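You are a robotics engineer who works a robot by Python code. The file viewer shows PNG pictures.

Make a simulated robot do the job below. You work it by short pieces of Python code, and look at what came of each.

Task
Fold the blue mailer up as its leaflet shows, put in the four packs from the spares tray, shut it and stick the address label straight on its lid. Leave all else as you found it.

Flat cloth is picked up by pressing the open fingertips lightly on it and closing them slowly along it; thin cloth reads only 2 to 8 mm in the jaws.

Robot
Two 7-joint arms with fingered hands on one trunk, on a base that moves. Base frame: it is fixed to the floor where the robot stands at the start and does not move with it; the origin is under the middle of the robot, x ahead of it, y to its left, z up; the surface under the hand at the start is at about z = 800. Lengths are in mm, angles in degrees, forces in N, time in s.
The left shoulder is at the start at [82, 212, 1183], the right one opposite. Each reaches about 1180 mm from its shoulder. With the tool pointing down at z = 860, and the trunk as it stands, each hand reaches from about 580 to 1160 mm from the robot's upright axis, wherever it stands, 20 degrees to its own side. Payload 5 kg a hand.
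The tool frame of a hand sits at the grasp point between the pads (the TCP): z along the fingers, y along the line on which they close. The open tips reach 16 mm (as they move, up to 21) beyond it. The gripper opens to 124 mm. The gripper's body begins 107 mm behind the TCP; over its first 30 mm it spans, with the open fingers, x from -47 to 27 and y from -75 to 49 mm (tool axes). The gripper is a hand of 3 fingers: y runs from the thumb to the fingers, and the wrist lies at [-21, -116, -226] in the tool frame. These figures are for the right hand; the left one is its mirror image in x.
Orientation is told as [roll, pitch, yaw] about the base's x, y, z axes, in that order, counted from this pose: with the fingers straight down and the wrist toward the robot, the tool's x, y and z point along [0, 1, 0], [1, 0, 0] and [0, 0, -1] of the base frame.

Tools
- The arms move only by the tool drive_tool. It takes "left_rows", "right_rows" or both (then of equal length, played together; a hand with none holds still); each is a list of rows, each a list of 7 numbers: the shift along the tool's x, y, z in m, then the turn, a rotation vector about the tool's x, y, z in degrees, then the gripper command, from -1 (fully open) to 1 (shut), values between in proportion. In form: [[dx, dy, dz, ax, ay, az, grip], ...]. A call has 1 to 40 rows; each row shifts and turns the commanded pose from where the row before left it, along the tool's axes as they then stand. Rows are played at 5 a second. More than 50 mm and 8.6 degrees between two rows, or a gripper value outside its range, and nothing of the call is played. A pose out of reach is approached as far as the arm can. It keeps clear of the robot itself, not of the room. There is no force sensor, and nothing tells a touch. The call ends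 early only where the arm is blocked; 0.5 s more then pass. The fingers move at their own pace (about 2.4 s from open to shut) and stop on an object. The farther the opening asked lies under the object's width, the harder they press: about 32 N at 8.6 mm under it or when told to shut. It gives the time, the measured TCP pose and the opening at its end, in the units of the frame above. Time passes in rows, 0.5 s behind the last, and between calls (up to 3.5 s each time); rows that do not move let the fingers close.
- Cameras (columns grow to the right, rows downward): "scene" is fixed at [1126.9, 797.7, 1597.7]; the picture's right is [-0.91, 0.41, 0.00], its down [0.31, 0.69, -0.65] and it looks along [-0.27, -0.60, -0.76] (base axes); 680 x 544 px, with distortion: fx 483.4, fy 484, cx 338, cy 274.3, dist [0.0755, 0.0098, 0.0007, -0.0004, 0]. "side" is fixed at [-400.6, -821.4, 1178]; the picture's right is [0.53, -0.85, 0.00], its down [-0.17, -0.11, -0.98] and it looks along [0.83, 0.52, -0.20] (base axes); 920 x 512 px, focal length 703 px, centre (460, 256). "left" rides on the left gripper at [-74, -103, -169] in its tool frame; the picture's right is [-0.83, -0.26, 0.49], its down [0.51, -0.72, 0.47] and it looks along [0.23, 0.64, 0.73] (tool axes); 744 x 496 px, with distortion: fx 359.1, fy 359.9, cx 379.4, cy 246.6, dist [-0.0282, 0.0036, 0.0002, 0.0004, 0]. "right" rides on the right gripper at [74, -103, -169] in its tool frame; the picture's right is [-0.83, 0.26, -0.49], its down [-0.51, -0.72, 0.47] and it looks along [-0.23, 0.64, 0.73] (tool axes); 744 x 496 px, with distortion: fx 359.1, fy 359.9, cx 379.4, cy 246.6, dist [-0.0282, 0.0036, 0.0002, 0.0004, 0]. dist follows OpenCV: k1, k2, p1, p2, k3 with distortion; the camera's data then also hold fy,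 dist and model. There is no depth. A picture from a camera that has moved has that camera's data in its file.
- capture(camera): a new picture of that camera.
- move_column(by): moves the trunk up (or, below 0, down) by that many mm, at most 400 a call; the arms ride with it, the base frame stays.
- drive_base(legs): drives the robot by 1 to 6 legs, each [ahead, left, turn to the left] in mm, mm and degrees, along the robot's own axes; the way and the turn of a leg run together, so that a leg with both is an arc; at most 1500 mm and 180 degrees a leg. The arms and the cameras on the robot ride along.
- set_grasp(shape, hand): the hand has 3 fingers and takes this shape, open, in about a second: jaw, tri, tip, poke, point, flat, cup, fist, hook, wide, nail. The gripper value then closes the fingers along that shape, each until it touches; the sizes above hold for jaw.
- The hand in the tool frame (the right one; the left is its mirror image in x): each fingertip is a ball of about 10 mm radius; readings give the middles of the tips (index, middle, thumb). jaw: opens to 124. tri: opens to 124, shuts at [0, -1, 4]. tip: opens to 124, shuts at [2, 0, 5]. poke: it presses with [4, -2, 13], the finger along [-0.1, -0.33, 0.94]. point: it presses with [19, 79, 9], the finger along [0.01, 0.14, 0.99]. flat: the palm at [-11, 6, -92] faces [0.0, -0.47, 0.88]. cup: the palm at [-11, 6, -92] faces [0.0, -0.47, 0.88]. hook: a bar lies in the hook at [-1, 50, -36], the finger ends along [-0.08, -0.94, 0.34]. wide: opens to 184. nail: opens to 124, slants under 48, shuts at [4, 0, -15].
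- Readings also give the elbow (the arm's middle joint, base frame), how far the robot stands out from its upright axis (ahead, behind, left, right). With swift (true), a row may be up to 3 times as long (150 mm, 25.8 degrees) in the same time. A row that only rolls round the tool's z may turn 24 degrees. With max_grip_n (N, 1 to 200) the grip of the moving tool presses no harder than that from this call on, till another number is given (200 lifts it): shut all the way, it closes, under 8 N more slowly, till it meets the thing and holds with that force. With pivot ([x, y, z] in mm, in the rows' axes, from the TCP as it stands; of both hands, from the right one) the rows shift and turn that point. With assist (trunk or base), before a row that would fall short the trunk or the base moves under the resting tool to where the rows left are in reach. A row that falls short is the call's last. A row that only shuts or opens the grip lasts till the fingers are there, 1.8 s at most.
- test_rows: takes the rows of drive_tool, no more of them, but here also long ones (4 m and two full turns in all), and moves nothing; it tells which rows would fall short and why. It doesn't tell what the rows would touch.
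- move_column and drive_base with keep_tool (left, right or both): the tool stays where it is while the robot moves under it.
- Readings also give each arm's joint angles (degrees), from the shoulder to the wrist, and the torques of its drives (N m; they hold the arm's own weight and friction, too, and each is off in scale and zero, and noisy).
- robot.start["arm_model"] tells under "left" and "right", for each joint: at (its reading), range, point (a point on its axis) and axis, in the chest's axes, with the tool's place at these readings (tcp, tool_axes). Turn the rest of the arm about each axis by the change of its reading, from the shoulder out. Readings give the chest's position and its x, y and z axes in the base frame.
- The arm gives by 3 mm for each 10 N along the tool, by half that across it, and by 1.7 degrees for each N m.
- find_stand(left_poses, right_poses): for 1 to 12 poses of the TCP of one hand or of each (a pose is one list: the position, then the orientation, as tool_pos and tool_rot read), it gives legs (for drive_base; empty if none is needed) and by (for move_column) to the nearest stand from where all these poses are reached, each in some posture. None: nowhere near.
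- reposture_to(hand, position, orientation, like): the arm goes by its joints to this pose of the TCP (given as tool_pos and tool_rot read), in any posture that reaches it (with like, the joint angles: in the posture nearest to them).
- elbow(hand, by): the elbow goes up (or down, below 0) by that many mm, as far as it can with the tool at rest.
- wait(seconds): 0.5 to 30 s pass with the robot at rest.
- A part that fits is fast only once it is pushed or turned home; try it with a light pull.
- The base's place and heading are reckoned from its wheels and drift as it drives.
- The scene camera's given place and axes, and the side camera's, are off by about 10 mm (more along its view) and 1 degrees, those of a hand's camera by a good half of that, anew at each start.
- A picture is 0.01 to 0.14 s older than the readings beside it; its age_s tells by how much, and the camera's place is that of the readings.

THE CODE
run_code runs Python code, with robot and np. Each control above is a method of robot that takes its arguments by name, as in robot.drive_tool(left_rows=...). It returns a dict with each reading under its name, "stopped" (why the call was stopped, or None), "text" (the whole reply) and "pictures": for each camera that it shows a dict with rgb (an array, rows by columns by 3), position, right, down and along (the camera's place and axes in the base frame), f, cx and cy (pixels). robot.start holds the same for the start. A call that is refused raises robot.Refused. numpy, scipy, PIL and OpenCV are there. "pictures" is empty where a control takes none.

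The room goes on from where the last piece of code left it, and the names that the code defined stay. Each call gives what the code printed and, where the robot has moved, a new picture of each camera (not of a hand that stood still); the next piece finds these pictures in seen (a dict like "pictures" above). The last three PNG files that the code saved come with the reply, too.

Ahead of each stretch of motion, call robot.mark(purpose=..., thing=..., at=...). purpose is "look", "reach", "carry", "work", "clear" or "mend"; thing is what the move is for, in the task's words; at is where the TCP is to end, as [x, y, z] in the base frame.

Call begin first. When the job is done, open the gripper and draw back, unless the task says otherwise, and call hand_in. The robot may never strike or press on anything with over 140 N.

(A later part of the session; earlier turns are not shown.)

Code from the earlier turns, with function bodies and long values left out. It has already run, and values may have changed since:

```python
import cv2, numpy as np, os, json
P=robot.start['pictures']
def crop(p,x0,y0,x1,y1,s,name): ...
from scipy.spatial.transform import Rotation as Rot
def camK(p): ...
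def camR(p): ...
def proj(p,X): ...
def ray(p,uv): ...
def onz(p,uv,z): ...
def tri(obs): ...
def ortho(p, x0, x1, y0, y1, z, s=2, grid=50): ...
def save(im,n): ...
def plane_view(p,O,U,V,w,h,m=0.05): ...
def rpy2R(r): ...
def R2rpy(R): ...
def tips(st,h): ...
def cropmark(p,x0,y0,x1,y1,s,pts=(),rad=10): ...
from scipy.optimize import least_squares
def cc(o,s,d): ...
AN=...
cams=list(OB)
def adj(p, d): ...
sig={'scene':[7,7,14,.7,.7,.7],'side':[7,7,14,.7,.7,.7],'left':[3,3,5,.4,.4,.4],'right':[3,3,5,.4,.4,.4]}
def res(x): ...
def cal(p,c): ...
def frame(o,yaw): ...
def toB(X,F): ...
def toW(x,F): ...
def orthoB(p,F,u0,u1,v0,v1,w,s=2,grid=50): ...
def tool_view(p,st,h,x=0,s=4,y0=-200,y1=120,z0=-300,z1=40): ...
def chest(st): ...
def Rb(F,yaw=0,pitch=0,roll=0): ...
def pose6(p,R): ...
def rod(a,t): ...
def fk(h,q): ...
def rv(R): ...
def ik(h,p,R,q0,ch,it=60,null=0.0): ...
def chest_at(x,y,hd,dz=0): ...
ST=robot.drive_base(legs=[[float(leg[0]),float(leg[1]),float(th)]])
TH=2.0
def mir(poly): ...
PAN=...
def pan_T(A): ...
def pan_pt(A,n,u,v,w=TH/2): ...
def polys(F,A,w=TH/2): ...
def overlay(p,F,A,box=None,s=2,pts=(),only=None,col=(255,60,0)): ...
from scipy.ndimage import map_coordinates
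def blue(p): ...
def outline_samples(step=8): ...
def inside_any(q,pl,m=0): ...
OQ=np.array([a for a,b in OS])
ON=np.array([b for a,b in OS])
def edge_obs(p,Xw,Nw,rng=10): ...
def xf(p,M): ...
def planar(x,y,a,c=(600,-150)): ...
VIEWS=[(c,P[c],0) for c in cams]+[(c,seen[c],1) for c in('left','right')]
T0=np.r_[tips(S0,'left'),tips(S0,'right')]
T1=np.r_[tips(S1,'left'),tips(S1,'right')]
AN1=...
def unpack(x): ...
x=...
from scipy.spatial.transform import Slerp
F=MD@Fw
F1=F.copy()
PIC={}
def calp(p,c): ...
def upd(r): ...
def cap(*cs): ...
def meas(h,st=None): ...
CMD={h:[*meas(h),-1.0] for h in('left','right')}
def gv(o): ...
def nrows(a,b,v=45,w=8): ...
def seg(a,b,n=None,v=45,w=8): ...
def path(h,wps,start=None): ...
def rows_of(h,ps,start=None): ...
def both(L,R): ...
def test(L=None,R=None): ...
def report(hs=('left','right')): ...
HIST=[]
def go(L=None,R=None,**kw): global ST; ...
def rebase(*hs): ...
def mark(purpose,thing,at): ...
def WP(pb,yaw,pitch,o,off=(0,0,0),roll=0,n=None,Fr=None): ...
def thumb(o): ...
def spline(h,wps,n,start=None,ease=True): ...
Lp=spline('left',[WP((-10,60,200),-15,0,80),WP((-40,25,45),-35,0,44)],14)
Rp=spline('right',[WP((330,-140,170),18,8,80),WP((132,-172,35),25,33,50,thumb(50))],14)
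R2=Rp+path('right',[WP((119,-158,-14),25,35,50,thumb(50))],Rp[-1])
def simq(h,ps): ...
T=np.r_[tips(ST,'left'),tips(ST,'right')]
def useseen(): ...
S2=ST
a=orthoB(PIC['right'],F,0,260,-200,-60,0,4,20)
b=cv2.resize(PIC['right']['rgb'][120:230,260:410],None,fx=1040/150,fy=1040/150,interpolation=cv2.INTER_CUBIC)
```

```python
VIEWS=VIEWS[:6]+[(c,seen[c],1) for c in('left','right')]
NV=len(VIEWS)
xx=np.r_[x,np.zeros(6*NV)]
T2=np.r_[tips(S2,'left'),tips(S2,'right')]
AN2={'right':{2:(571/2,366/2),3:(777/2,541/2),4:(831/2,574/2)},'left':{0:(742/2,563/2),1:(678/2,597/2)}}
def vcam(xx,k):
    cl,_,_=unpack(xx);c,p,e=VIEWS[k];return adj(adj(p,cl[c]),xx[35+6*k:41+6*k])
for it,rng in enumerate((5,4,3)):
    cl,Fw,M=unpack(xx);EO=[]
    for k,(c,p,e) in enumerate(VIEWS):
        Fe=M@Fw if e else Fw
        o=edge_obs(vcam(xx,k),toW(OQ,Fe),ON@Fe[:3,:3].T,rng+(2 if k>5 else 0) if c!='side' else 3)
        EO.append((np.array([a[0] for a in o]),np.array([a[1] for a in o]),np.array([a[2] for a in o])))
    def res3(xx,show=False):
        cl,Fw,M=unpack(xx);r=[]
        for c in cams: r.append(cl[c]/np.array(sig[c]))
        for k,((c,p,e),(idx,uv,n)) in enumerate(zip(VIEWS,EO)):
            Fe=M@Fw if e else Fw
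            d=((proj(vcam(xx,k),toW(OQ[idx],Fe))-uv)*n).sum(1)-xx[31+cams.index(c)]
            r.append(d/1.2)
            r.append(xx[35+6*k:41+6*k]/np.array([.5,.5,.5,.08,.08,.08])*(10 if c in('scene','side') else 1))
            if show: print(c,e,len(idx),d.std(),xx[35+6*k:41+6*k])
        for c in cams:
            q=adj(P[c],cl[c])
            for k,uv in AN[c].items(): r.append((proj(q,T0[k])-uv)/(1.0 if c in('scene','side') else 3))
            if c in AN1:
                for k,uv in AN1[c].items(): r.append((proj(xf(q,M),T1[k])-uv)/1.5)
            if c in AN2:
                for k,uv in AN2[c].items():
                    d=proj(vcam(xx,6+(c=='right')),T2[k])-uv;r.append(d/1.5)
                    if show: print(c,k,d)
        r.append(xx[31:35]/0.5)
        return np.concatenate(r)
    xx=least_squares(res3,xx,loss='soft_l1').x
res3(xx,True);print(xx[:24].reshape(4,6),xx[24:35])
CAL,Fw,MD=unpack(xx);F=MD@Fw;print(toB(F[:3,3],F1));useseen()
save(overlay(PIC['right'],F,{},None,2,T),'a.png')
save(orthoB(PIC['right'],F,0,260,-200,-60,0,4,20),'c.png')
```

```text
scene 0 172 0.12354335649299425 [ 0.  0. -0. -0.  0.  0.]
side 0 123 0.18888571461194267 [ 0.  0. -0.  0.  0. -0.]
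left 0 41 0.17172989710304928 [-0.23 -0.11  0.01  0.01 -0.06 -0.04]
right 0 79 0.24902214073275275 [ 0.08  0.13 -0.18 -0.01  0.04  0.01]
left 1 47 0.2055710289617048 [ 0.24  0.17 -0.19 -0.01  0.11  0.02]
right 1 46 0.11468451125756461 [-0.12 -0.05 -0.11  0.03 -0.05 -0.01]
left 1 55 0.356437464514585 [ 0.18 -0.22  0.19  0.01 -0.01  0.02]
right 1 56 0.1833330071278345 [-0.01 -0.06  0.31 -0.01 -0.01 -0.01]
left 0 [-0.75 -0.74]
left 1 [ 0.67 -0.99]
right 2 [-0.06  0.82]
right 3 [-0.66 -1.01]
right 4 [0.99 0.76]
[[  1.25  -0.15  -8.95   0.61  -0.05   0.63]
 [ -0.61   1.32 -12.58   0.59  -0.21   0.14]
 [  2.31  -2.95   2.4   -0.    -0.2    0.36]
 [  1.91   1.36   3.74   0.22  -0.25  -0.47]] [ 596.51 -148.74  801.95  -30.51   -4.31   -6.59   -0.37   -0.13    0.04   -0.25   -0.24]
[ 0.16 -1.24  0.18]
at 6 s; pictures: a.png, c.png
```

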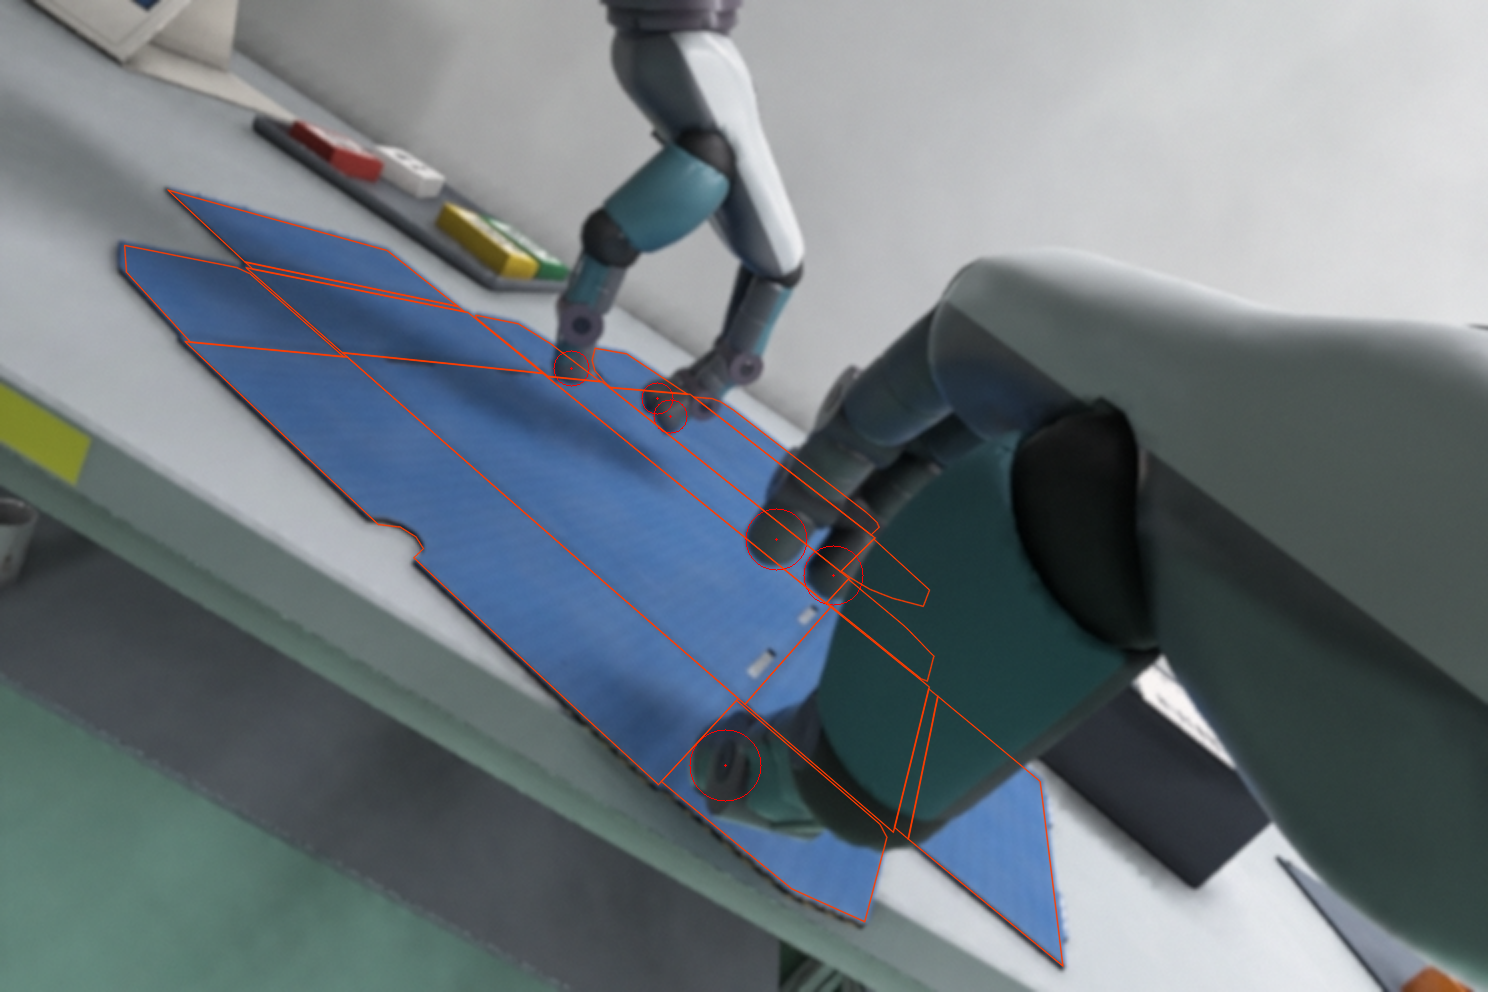

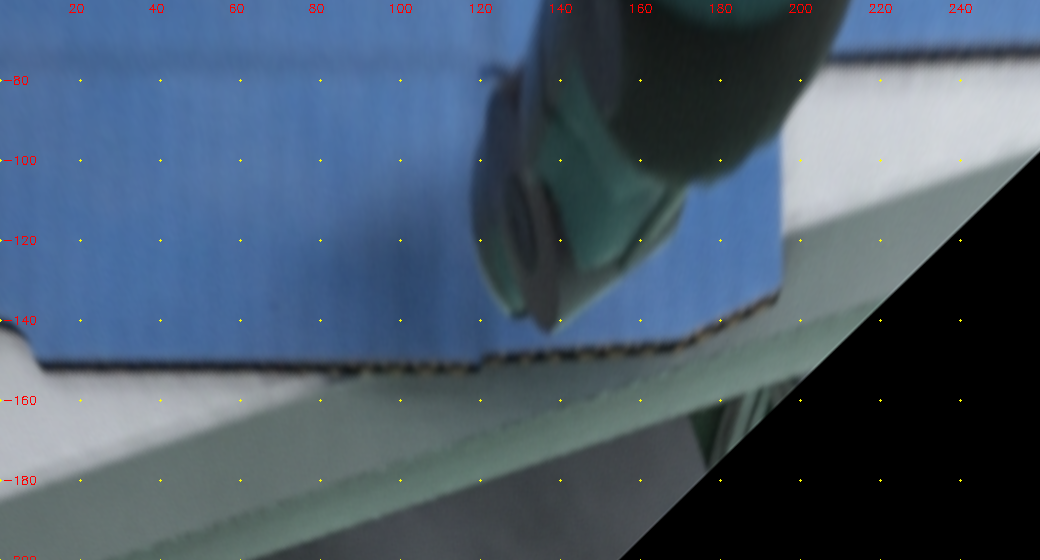

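```python
save(np.hstack([tool_view(PIC['right'],ST,'left',-8,5,-80,90,-150,30),tool_view(PIC['side'],ST,'left',-8,5,-80,90,-150,30)]),'a.png')
def thumb(o): return np.array([0.5,-11.3-o/2,4.3])
rebase('left','right')
def wallpt(u,th,r,d=11,hv=-79,sg=-1):
    # ball centre behind a wall hinged along u at v=hv; sg=-1 front wall, +1 back wall
    a=np.radians(th);return (u,hv+sg*(r*np.cos(a)+d*np.sin(a)),1+r*np.sin(a)-d*np.cos(a))
tb=thumb(50)
W1=[WP((126,-170,5),30,42,50,tb,n=2),WP((119,-161,-15),30,44,50,tb,n=2),WP((116,-155,-15),30,44,50,tb,n=2),WP((115,-153.5,-3),30,44,50,tb,n=2),WP((113,-150,8),30,44,50,tb,n=2),WP(wallpt(108,25,64),28,42,50,tb,n=2)]
W2=[WP(wallpt(u,th,r),y,p,50,tb,n=2) for u,th,r,y,p in((102,42,58,24,37),(96,60,56,20,30),(92,78,55,16,22),(90,96,55,12,14),(90,112,56,10,8))]
test(None,path('right',W1+W2))
```

```text
22 rows: every row is in reach
right fingertips at the last pose, as now bent (base frame): [[557.0, -215.0, 869.0], [549.0, -236.0, 869.0], [489.0, -197.0, 860.0]]
at 6 s; pictures: scene, side, a.png
```

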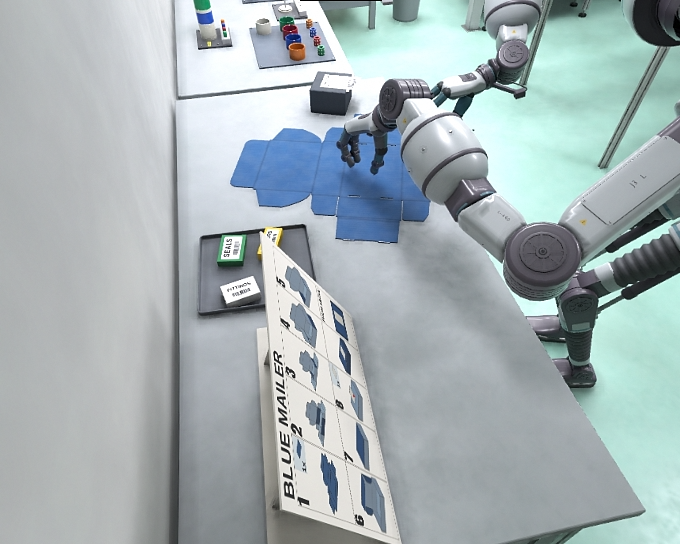

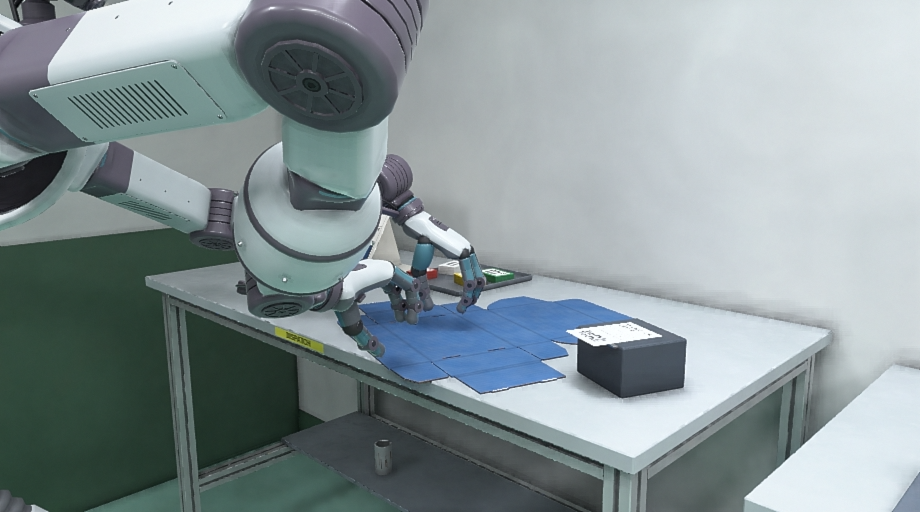

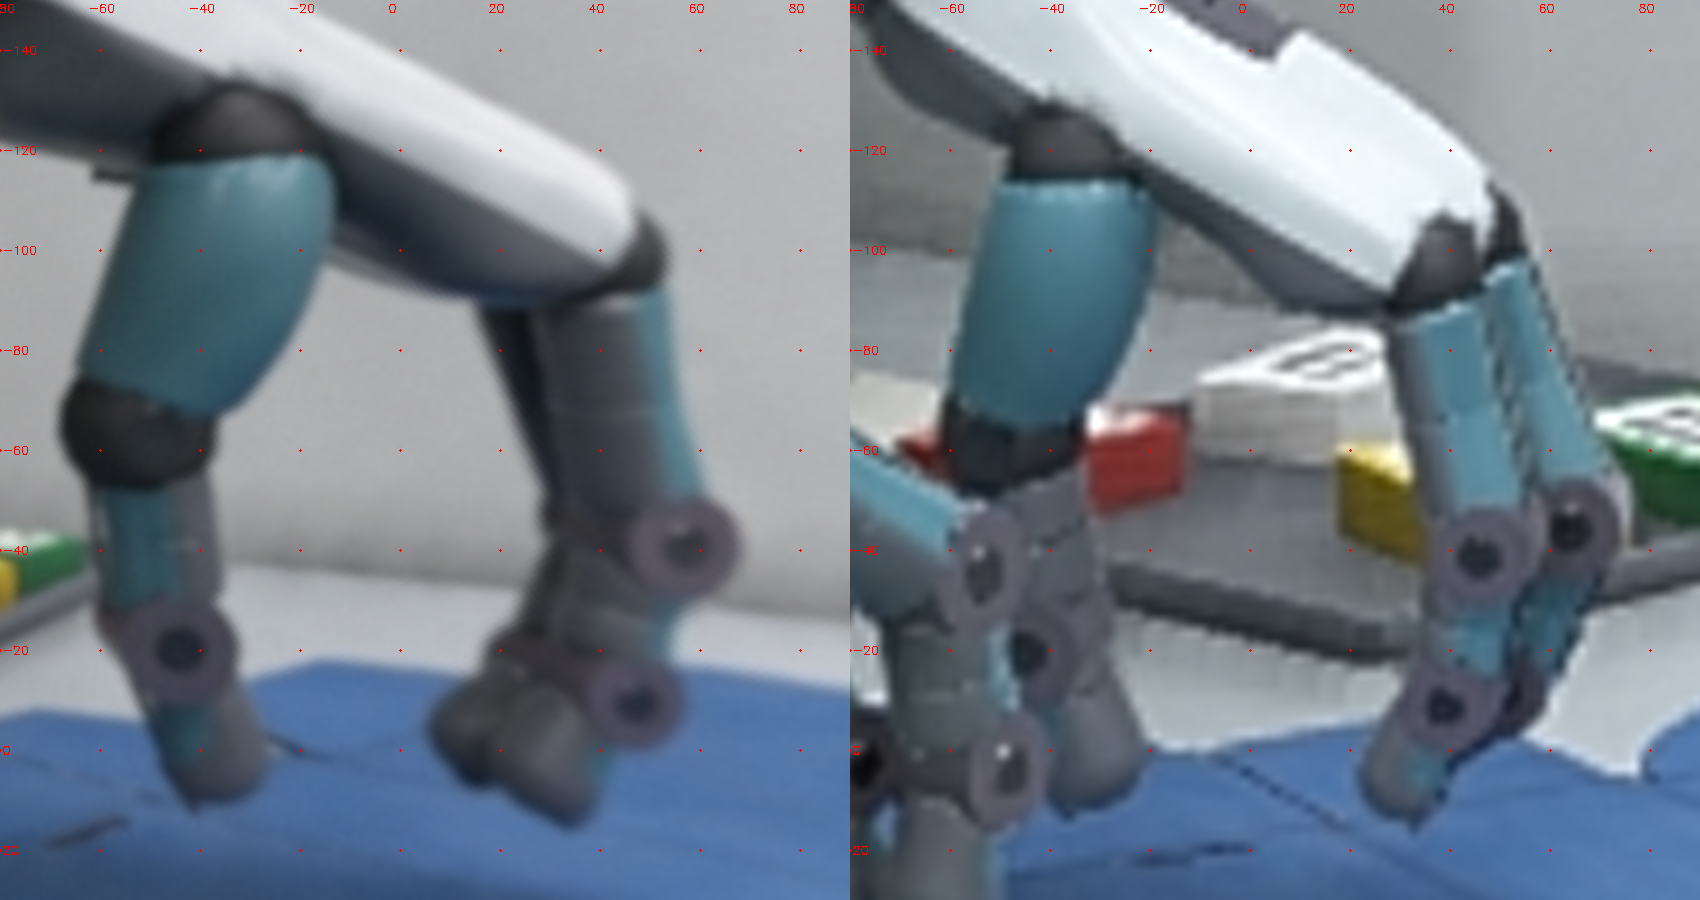

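```python
def go(L=None,R=None,pics=True,**kw):
    global ST
    L,R,n=both(L,R)
    for i in range(0,n,40):
        a={}
        if L: a['left_rows']=rows_of('left',L[i:i+40])
        if R: a['right_rows']=rows_of('right',R[i:i+40])
        ST=robot.drive_tool(**a,**kw);HIST.append(ST)
        if L: CMD['left']=list(L[i:i+40][-1])
        if R: CMD['right']=list(R[i:i+40][-1])
        if ST['stopped']:
            print('STOPPED',ST['stopped']);print(ST['text']);break
    print('t',ST['t']);report()
    return not ST['stopped']
Lp=path('left',[WP((-40,25,22),-35,0,44,n=2),WP((-40,25,12.5),-35,0,44,n=3)])
W1=[WP((125,-170,5),28,35,50,tb,n=2),WP((118,-162,-14),28,36,50,tb,n=2),WP((116,-154.5,-15),28,36,50,tb,n=2),WP((115,-153.5,-3),28,36,50,tb,n=2),WP((113,-149,8),28,36,50,tb,n=2),WP(wallpt(108,25,63),27,36,50,tb,n=2)]
Rp=path('right',W1)
mark('work','blue mailer front wall',Rp[-1][0])
go(Lp,Rp)
```

```text
t 9.0
left B [-39.75  27.13  17.15] err [0.25 2.13 4.65] rot [-0.3 -0.4  0.1] open 44.2 q [84.8, 37.4, -59.5, 105.5, 49.9, -68.4, 24.4] elbow [-477. -310.  161.]
   tips [[-13.8, 48.4, 12.1], [-34.2, 61.7, 12.2], [-58.1, 0.7, 14.5]] tool [[-9.0, 32.3, 5.1], [15.3, 31.5, 4.8], [-0.1, -32.2, 2.7]] tq [27.7, 0.0, 7.91, 0.7, 0.64, 0.31, -0.88]
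right B [  95.71 -118.37   43.75] err [-0.55 -1.77  1.28] rot [-0.1 -0.4  0.3] open 51.5 q [-45.2, 129.4, 35.5, 136.7, -29.2, -58.6, 121.0] elbow [ 568. -336.  427.]
   tips [[74.3, -93.6, 60.9], [94.7, -83.0, 60.6], [110.5, -142.3, 18.8]] tool [[7.5, 35.9, 4.6], [-15.5, 35.7, 5.0], [-2.0, -37.4, 3.9]] tq [30.46, 4.18, 16.2, 4.86, -2.28, -1.71, 0.53]
at 9 s; pictures: scene, right, left, side
```

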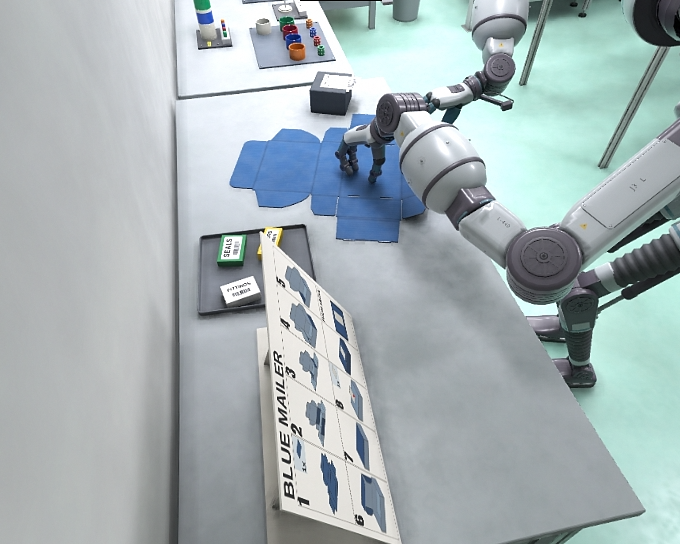

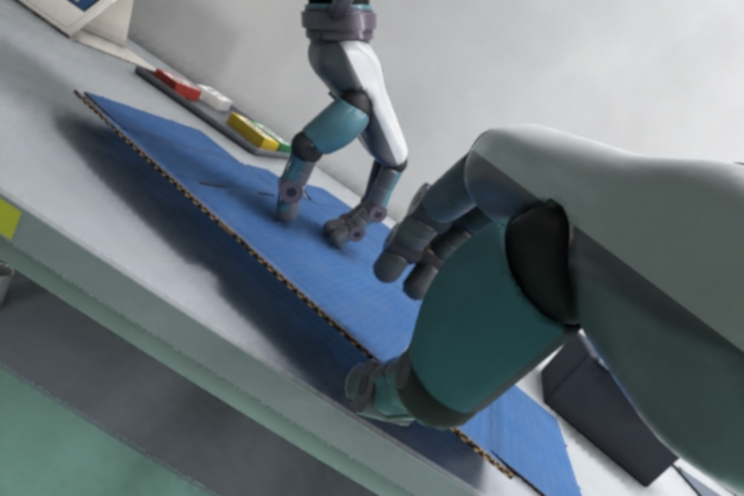

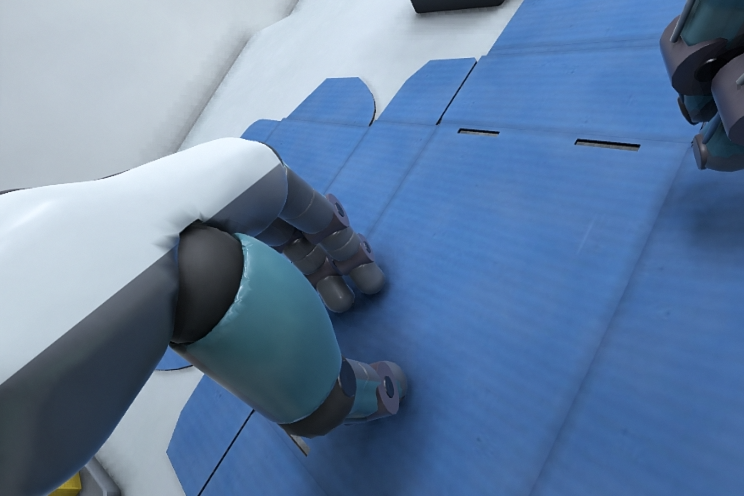

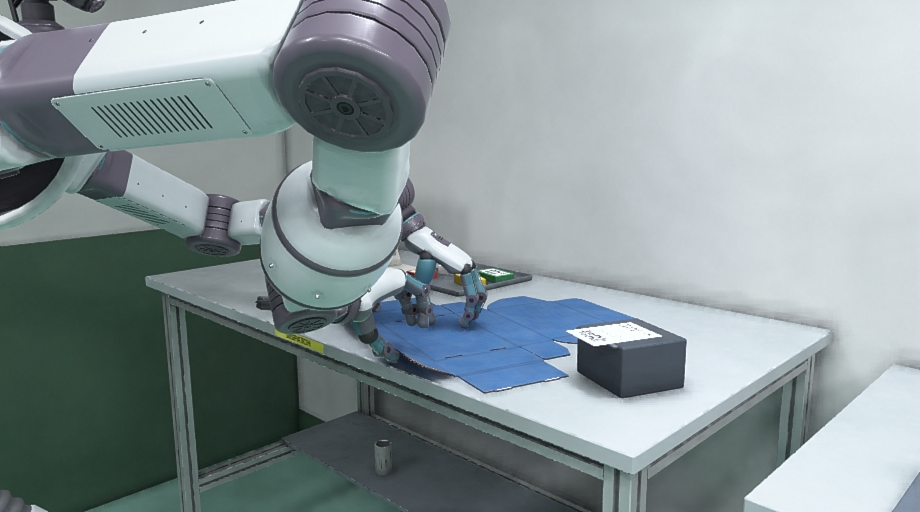

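```python
def blueness(p):
    im=p['rgb'].astype(np.float32)
    return (im[...,2]-im[...,0])/(im[...,2]+im[...,0]+20)*(1/(1+np.exp(-((im[...,2]-im[...,1])/(im[...,2]+10)-0.16)*40)))
EDG=[]
for n,(par,hp,ax,poly) in PAN.items():
    v=np.array(poly,float)
    for a,b in zip(v,np.roll(v,-1,0)):
        L=np.linalg.norm(b-a)
        if L<20: continue
        if n.startswith('wing') and max(a[1],b[1])<220: continue
        for s_ in np.arange(5,L-4,8):
            q=a+(b-a)*s_/L
            if n.startswith('inner') and abs(q[0])>272 and 22<abs(q[1])<61: continue
            EDG.append((n,np.r_[q,TH/2,1],np.r_[(b-a)/L,0,0]))
EN=[e[0] for e in EDG];EQ=np.array([e[1] for e in EDG]);ET=np.array([e[2] for e in EDG])
EI={n:np.array([i for i,m in enumerate(EN) if m==n],int) for n in PAN}
def edge_world(F,A):
    Ts=pan_T(A);X=np.zeros((len(EQ),3));Tn=X.copy()
    for n,i in EI.items():
        if len(i): M=F@Ts[n];X[i]=(EQ[i]@M.T)[:,:3];Tn[i]=(ET[i]@M.T)[:,:3]
    return X,Tn
def maskof(p,F,A):
    m=np.zeros(p['rgb'].shape[:2],np.uint8)
    for n,pl in polys(F,A).items():
        uv=np.vstack([proj(p,np.linspace(a,b,8)) for a,b in zip(pl,np.roll(pl,-1,0))]);uv=uv[uv[:,0]>-5000]
        if len(uv)>2: cv2.fillPoly(m,[np.round(uv*8).astype(np.int32)],1,8,3)
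    return m
def sil_obs(p,F,A,rng):
    X,Tn=edge_world(F,A);uv=proj(p,X);d=proj(p,X+Tn)-uv;d/=np.linalg.norm(d,axis=1,keepdims=True)+1e-9
    nn=np.c_[d[:,1],-d[:,0]];m=maskof(p,F,A);H,W=m.shape
    if 'B' not in p: p['B']=cv2.GaussianBlur(blueness(p),(0,0),0.6);p['G']=p['rgb'].astype(np.float32).mean(2)
    out=[];s=np.arange(-rng,rng+.01,.25)
    for i in range(len(X)):
        if not(rng+3<uv[i,0]<W-rng-3 and rng+3<uv[i,1]<H-rng-3): continue
        a=lambda k:m[int(round(uv[i,1]+k*nn[i,1])),int(round(uv[i,0]+k*nn[i,0]))]
        if a(2.2)==a(-2.2): continue
        n=nn[i] if a(-2.2) else -nn[i]
        q=uv[i]+s[:,None]*n;b=map_coordinates(p['B'],[q[:,1],q[:,0]],order=1);g=map_coordinates(p['G'],[q[:,1],q[:,0]],order=1)
        hi=b.max();lo=b[-4:].mean()
        if hi<0.2 or lo>0.08 or g[-4:].mean()<90: continue
        k=np.where((b[:-1]>(hi+lo)/2)&(b[1:]<=(hi+lo)/2))[0]
        if len(k)!=1: continue
        k=k[0];out.append((i,uv[i]+(s[k]+.12)*n,n))
    return out
def fit(F,A,free,cs=None,rngs=(10,6,4,3),pose=True,full=False,sa=15,pics=None,extra=()):
    pics=pics or [PIC[c] for c in (cs or cams)]
    def st(x):
        M=np.eye(4);M[:3,:3]=Rot.from_rotvec(np.radians(x[3:6])).as_matrix();M[:3,3]=x[:3]
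        B=dict(A);B.update({n:A.get(n,0)+x[6+i] for i,n in enumerate(free)});return F@M,B
    x=np.zeros(6+len(free));s0=np.array([10,10,.01,.01,.01,4] if pose else [.01]*6)
    if full: s0=np.array([10,10,10,5,5,5])
    for rng in rngs:
        Fx,B=st(x);ob=[]
        for p in pics:
            o=sil_obs(p,Fx,B,rng if p['f']<400 else max(3,rng*0.6))
            if o: ob.append((p,np.array([a[0] for a in o]),np.array([a[1] for a in o]),np.array([a[2] for a in o])))
        def r(x):
            Fx,B=st(x);X,_=edge_world(Fx,B)
            e=[(proj(p,toW(pan_pt(B,n,u,v),Fx))-uv)*2 for p,n,u,v,uv in extra]
            return np.concatenate([x[:6]/s0,x[6:]/sa]+[((proj(p,X[i])-uv)*n).sum(1)/(1.0 if p['f']<400 else 0.6) for p,i,uv,n in ob]+e)
        x=least_squares(r,x,loss='cauchy').x
    Fx,B=st(x);rr=r(x)[len(x):]
    cnt={n:sum(np.isin(i,EI[n]).sum() for _,i,_,_ in ob) for n in free}
    print('fit shift',x[:6],{n:(round(B[n],1),int(cnt[n])) for n in free},'n',[len(o[1]) for o in ob],'mad',np.median(abs(rr)).round(2))
    return Fx,B
def show(F,A,cs=('left','right','fix'),pts=()):
    for c,nm in zip(cs,'abc'):
        if c=='fix':
            ims=[]
            for k,s in(('scene',3.5),('side',2.6)):
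                uv=proj(PIC[k],toW([0,20,70],F));w=int(750/s/2);h=int(760/s/2)
                x0=int(np.clip(uv[0]-w,0,PIC[k]['rgb'].shape[1]-2*w));y0=int(np.clip(uv[1]-h,0,PIC[k]['rgb'].shape[0]-2*h))
                ims.append(cv2.resize(overlay(PIC[k],F,A,(x0,y0,x0+2*w,y0+2*h),s,pts),(750,760)))
            save(np.hstack(ims),nm+'.png')
        else: save(overlay(PIC[c],F,A,None,1.6,pts),nm+'.png')
useseen()
A={'front':25}
Fb,A=fit(F,A,['front','earFR','earFL'])
show(Fb,A)
```

```text
code22:4: RuntimeWarning: overflow encountered in exp
  return (im[...,2]-im[...,0])/(im[...,2]+im[...,0]+20)*(1/(1+np.exp(-((im[...,2]-im[...,1])/(im[...,2]+10)-0.16)*40)))
fit shift [-0.03  2.28 -0.    0.13 -0.13  0.66] {'front': (np.float64(26.9), 17), 'earFR': (np.float64(-1.4), 2), 'earFL': (np.float64(-1.0), 4)} n [125, 99, 47, 88] mad 0.42
at 9 s; pictures: a.png, b.png, c.png
```

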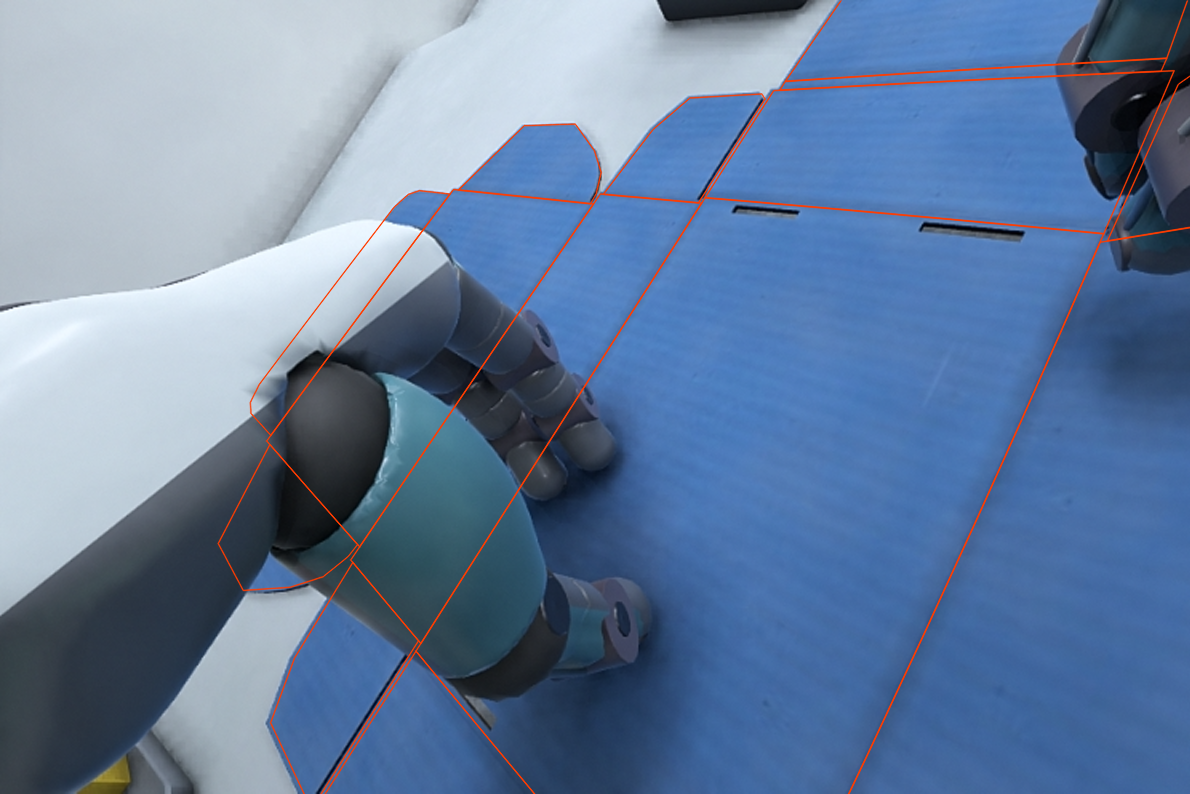

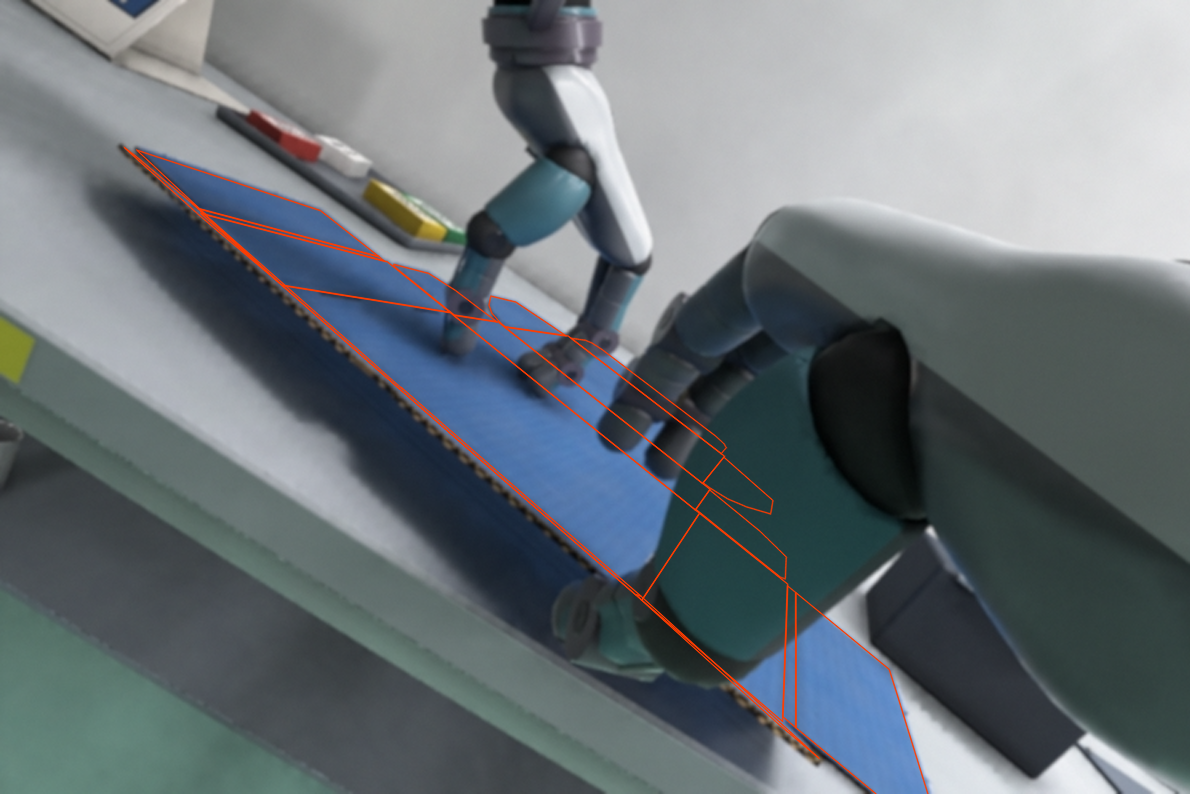

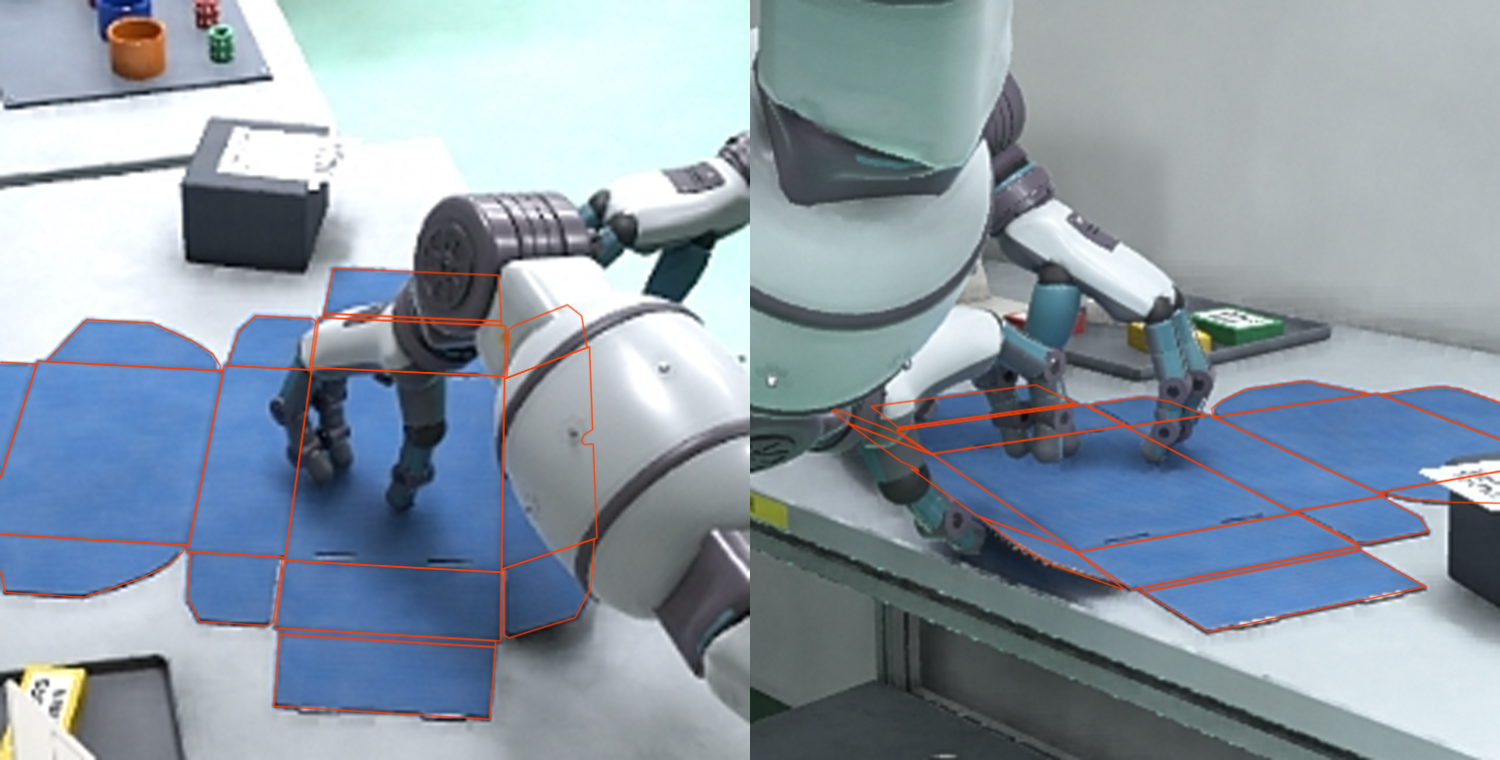

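```python
F=Fb.copy()
def flat(F):
    return frame([F[0,3],F[1,3],Fw[2,3]],np.degrees(np.arctan2(F[1,1],F[0,1])))
F=flat(F)
W2=[WP(wallpt(u,th,r),y,p,50,tb,n=2) for u,th,r,y,p in((98,42,59,24,33),(86,60,57,20,27),(76,78,56,16,20),(70,98,56,12,12),(70,118,57,10,5))]
W3=[WP(wallpt(u,th,r),y,p,50,tb,n=2) for u,th,r,y,p in((70,95,55,8,5),(70,72,53,6,5))]
Rp=path('right',W2+W3)
mark('work','blue mailer front wall',Rp[-1][0])
go(None,Rp)
```

```text
t 13.2
left B [-39.56  23.73  15.75] err [0.15 0.55 3.25] rot [-0.5 -0.3 -0.1] open 43.6 q [85.3, 37.4, -59.5, 105.6, 50.4, -69.0, 24.2] elbow [-480. -310.  158.]
   tips [[-16.9, 42.3, 12.0], [-33.9, 58.3, 11.5], [-58.3, -2.5, 13.2]] tool [[-7.5, 28.3, 3.7], [15.7, 31.4, 4.0], [-0.1, -32.2, 2.7]] tq [30.26, -0.08, 9.52, 0.73, -0.06, 0.89, -0.99]
right B [ 67.54 -69.55  55.85] err [0.78 0.64 0.4 ] rot [-0.2 -0.1  0.1] open 50.1 q [-41.9, 140.9, 55.4, 126.9, 39.1, -62.4, 100.0] elbow [ 489. -278.  471.]
   tips [[56.2, -34.4, 54.3], [79.1, -32.1, 53.9], [71.2, -104.7, 49.9]] tool [[7.5, 35.9, 4.6], [-15.5, 35.7, 5.0], [0.1, -35.7, 3.0]] tq [33.52, 3.21, 15.63, -0.35, -1.19, -0.22, 0.38]
at 13 s; pictures: scene, right, side
```

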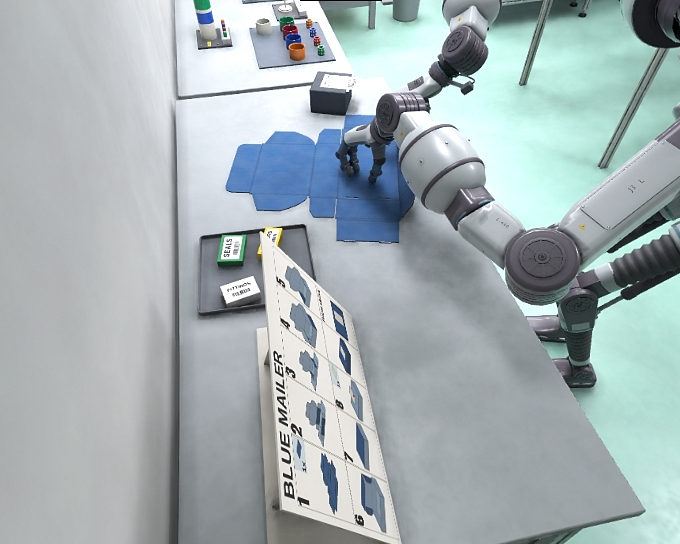

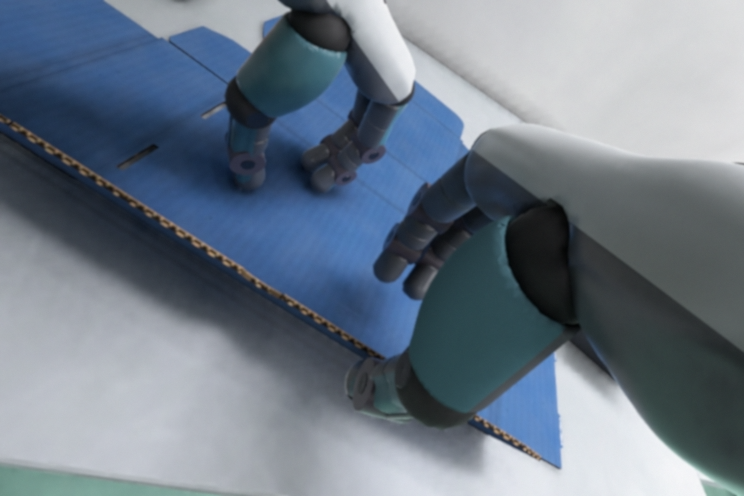

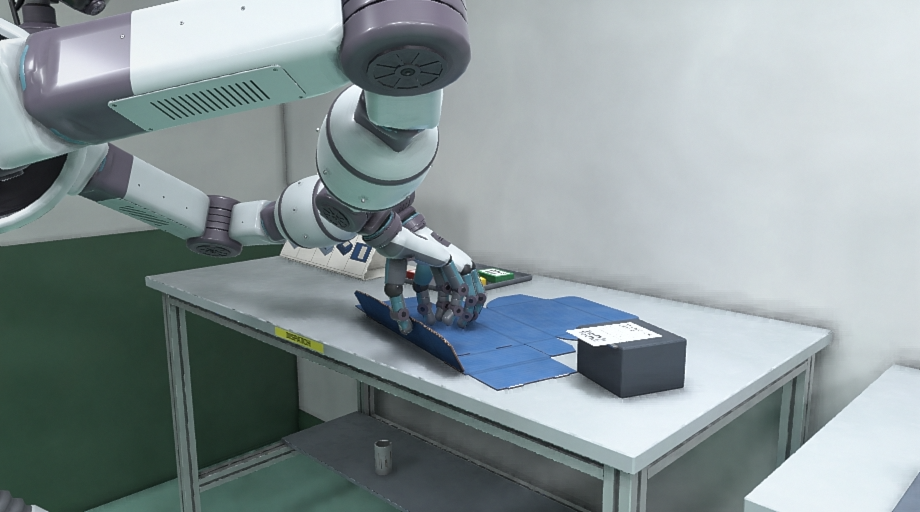

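```python
import warnings;warnings.filterwarnings('ignore')
useseen();cap('left')
A={'front':62}
Fb,A=fit(F@planar(0,6,2.5,(0,0)),A,['front','earFR','earFL'],rngs=(14,10,6,4,3))
print(toB(Fb[:3,3],F1),np.degrees(np.arctan2(Fb[1,1],Fb[0,1])))
show(Fb,A,pts=tips(ST,'right'))
```

```text
fit shift [-4.11  4.22  0.    0.15 -0.01 -0.  ] {'front': (np.float64(61.2), 9), 'earFR': (np.float64(0.3), 1), 'earFL': (np.float64(2.3), 16)} n [130, 115, 46, 38] mad 0.56
[-4.31 11.01  0.18] -27.71920753509457
at 13 s; pictures: a.png, b.png, c.png
```

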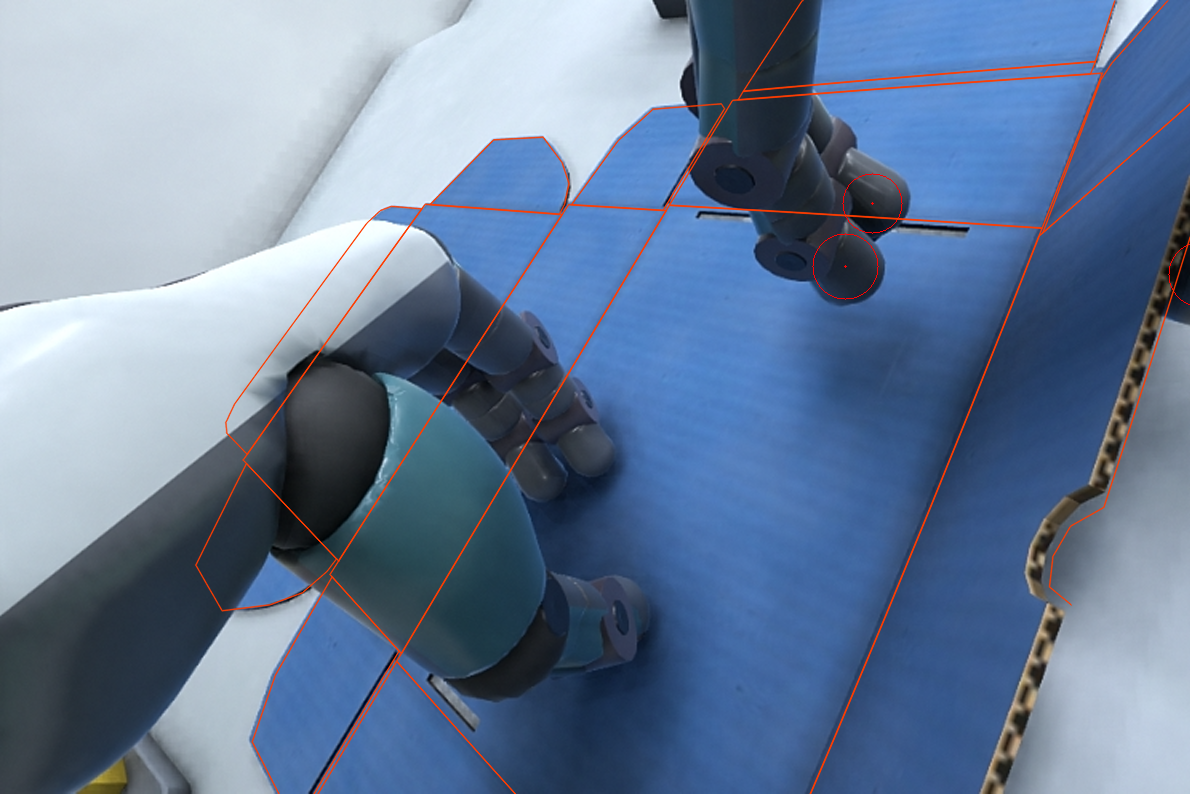

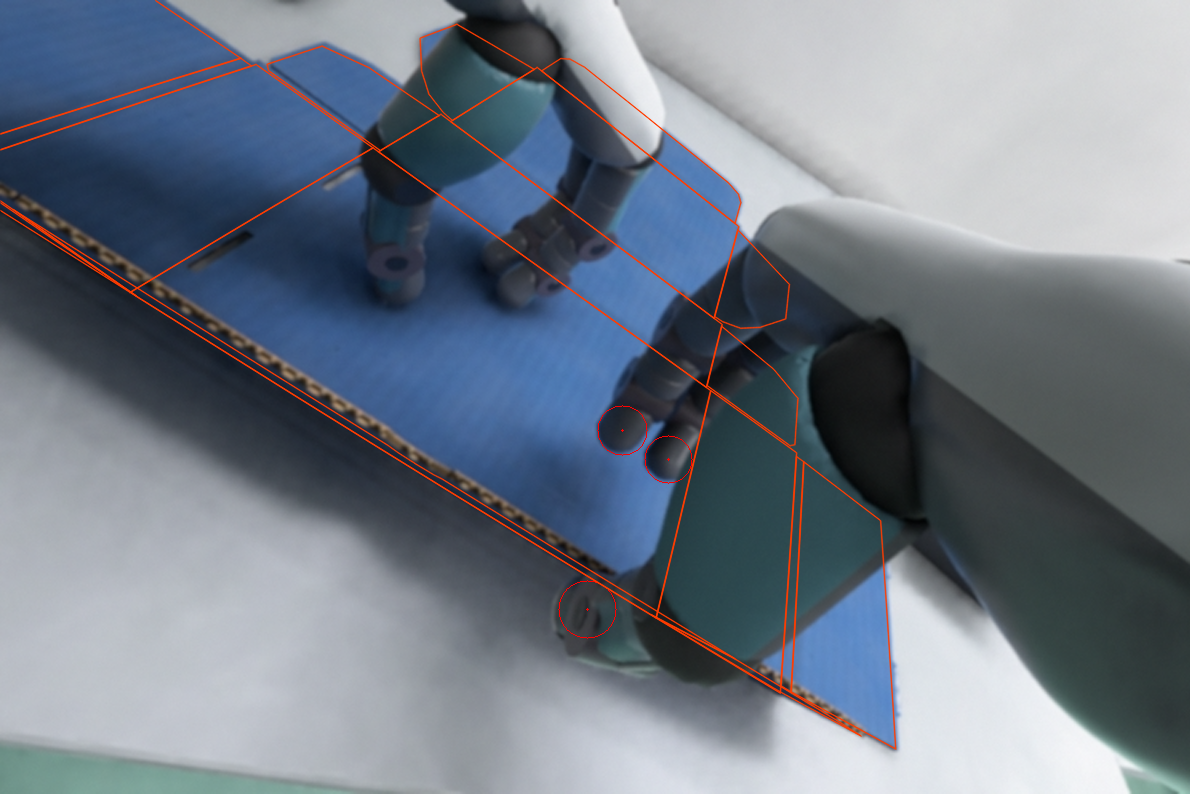

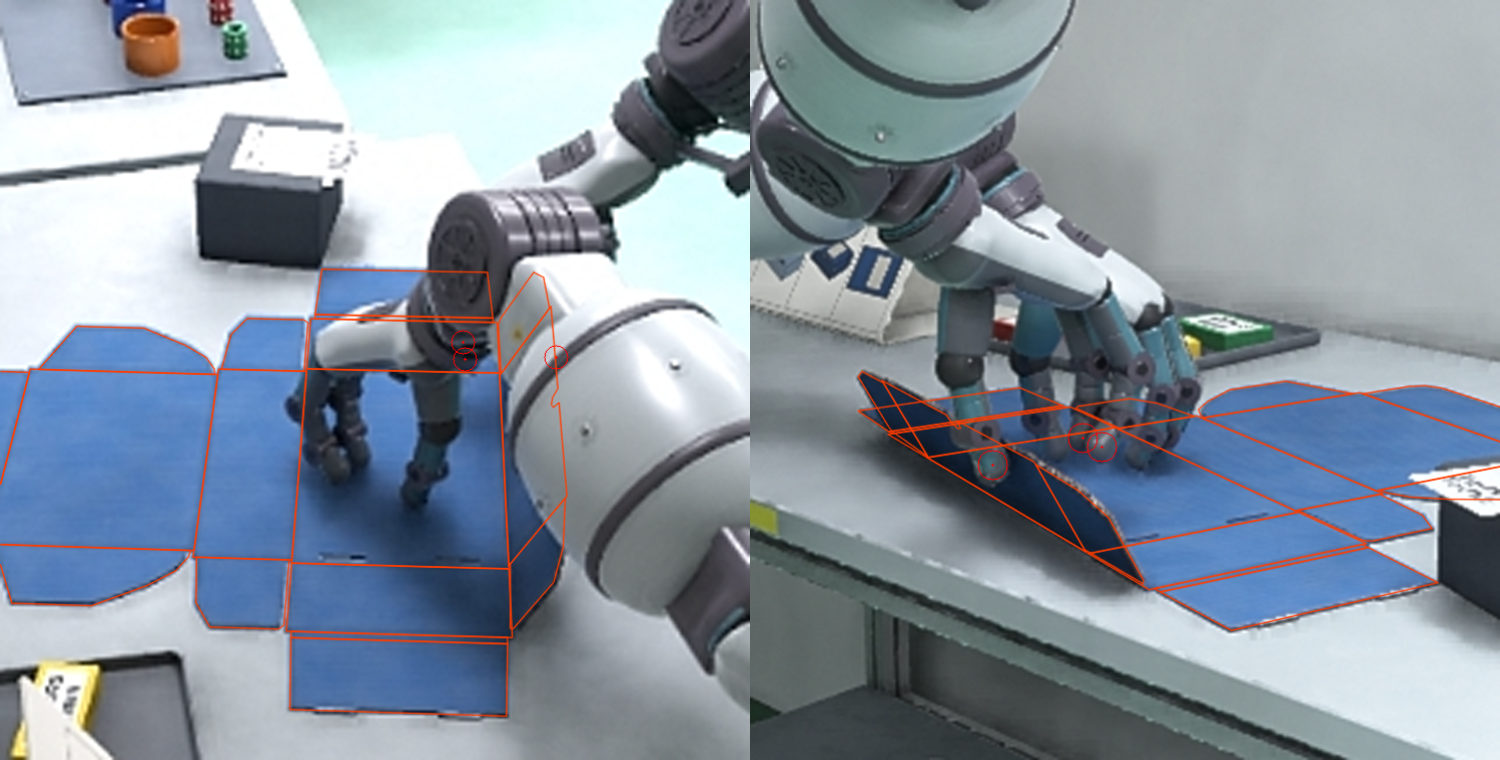

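```python
F=flat(Fb);rebase('left','right');report()
Lp=path('left',[WP(toB(CMD['left'][0],F)+[0,4,10],-39,0,44,n=1),WP((-45,46,25),-50,0,44,n=2),WP((-45,46,8),-50,0,44,n=3)])
hold=[tuple(CMD['right'])]*6
W2=[WP(wallpt(u,th,r),y,p,50,tb,n=2) for u,th,r,y,p in((70,85,55,6,7),(70,108,56,6,10),(70,128,57,6,14),(70,143,57,6,17))]
W3=[WP(wallpt(70,143,57),6,17,50,tb,n=2),WP(wallpt(70,115,57),5,11,50,tb,n=2),WP((62,-79,52),0,0,50,n=3)]
Rp=hold+path('right',W2+W3)
test(Lp,Rp)
mark('work','blue mailer front wall',Rp[-1][0])
go(Lp,Rp)
```

```text
left B [-34.64  15.22  15.75] err [0. 0. 0.] rot [0. 0. 0.] open 43.6 q [85.3, 37.4, -59.5, 105.6, 50.4, -69.0, 24.2] elbow [-490. -299.  158.]
   tips [[-11.2, 32.8, 12.0], [-27.5, 49.6, 11.5], [-54.5, -10.1, 13.2]] tool [[-7.5, 28.3, 3.7], [15.7, 31.4, 4.0], [-0.1, -32.2, 2.7]] tq [30.26, -0.08, 9.52, 0.73, -0.06, 0.89, -0.99]
right B [ 68.29 -82.64  55.85] err [0. 0. 0.] rot [0. 0. 0.] open 50.1 q [-41.9, 140.9, 55.4, 126.9, 39.1, -62.4, 100.0] elbow [ 481. -310.  471.]
   tips [[58.5, -47.0, 54.3], [81.5, -45.7, 53.9], [70.4, -117.9, 49.9]] tool [[7.5, 35.9, 4.6], [-15.5, 35.7, 5.0], [0.1, -35.7, 3.0]] tq [33.52, 3.21, 15.63, -0.35, -1.19, -0.22, 0.38]
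21 rows: every row is in reach
left fingertips at the last pose, as now bent (base frame): [[666.0, -170.0, 801.0], [689.0, -167.0, 801.0], [660.0, -108.0, 802.0]]
right fingertips at the last pose, as now bent (base frame): [[542.0, -184.0, 849.0], [531.0, -204.0, 850.0], [475.0, -158.0, 851.0]]
t 18.7
left B [-44.53  46.51  16.75] err [0.47 0.51 8.75] rot [ 0.3 -0.2  0.4] open 44.6 q [87.4, 37.1, -60.1, 98.1, 61.0, -63.6, 6.1] elbow [-488. -285.  174.]
   tips [[-13.8, 62.0, 11.7], [-30.8, 78.8, 12.9], [-69.6, 24.4, 12.7]] tool [[-8.1, 33.4, 5.2], [15.7, 31.4, 4.0], [-0.6, -33.4, 3.9]] tq [19.54, 2.7, 1.77, -2.0, -0.1, -1.73, -1.27]
right B [ 59.34 -77.85  52.05] err [-2.66  1.15  0.05] rot [0.2 0.1 0.1] open 48.7 q [-45.5, 141.9, 60.1, 123.4, 46.1, -65.0, 96.9] elbow [ 471. -302.  456.]
   tips [[51.8, -42.0, 47.6], [74.8, -42.1, 47.2], [59.7, -114.1, 47.5]] tool [[7.5, 35.9, 4.6], [-15.5, 35.7, 5.0], [-0.3, -36.3, 4.4]] tq [34.65, 1.93, 16.23, 0.05, -1.11, -0.03, 0.37]
at 19 s; pictures: scene, right, left, side
```

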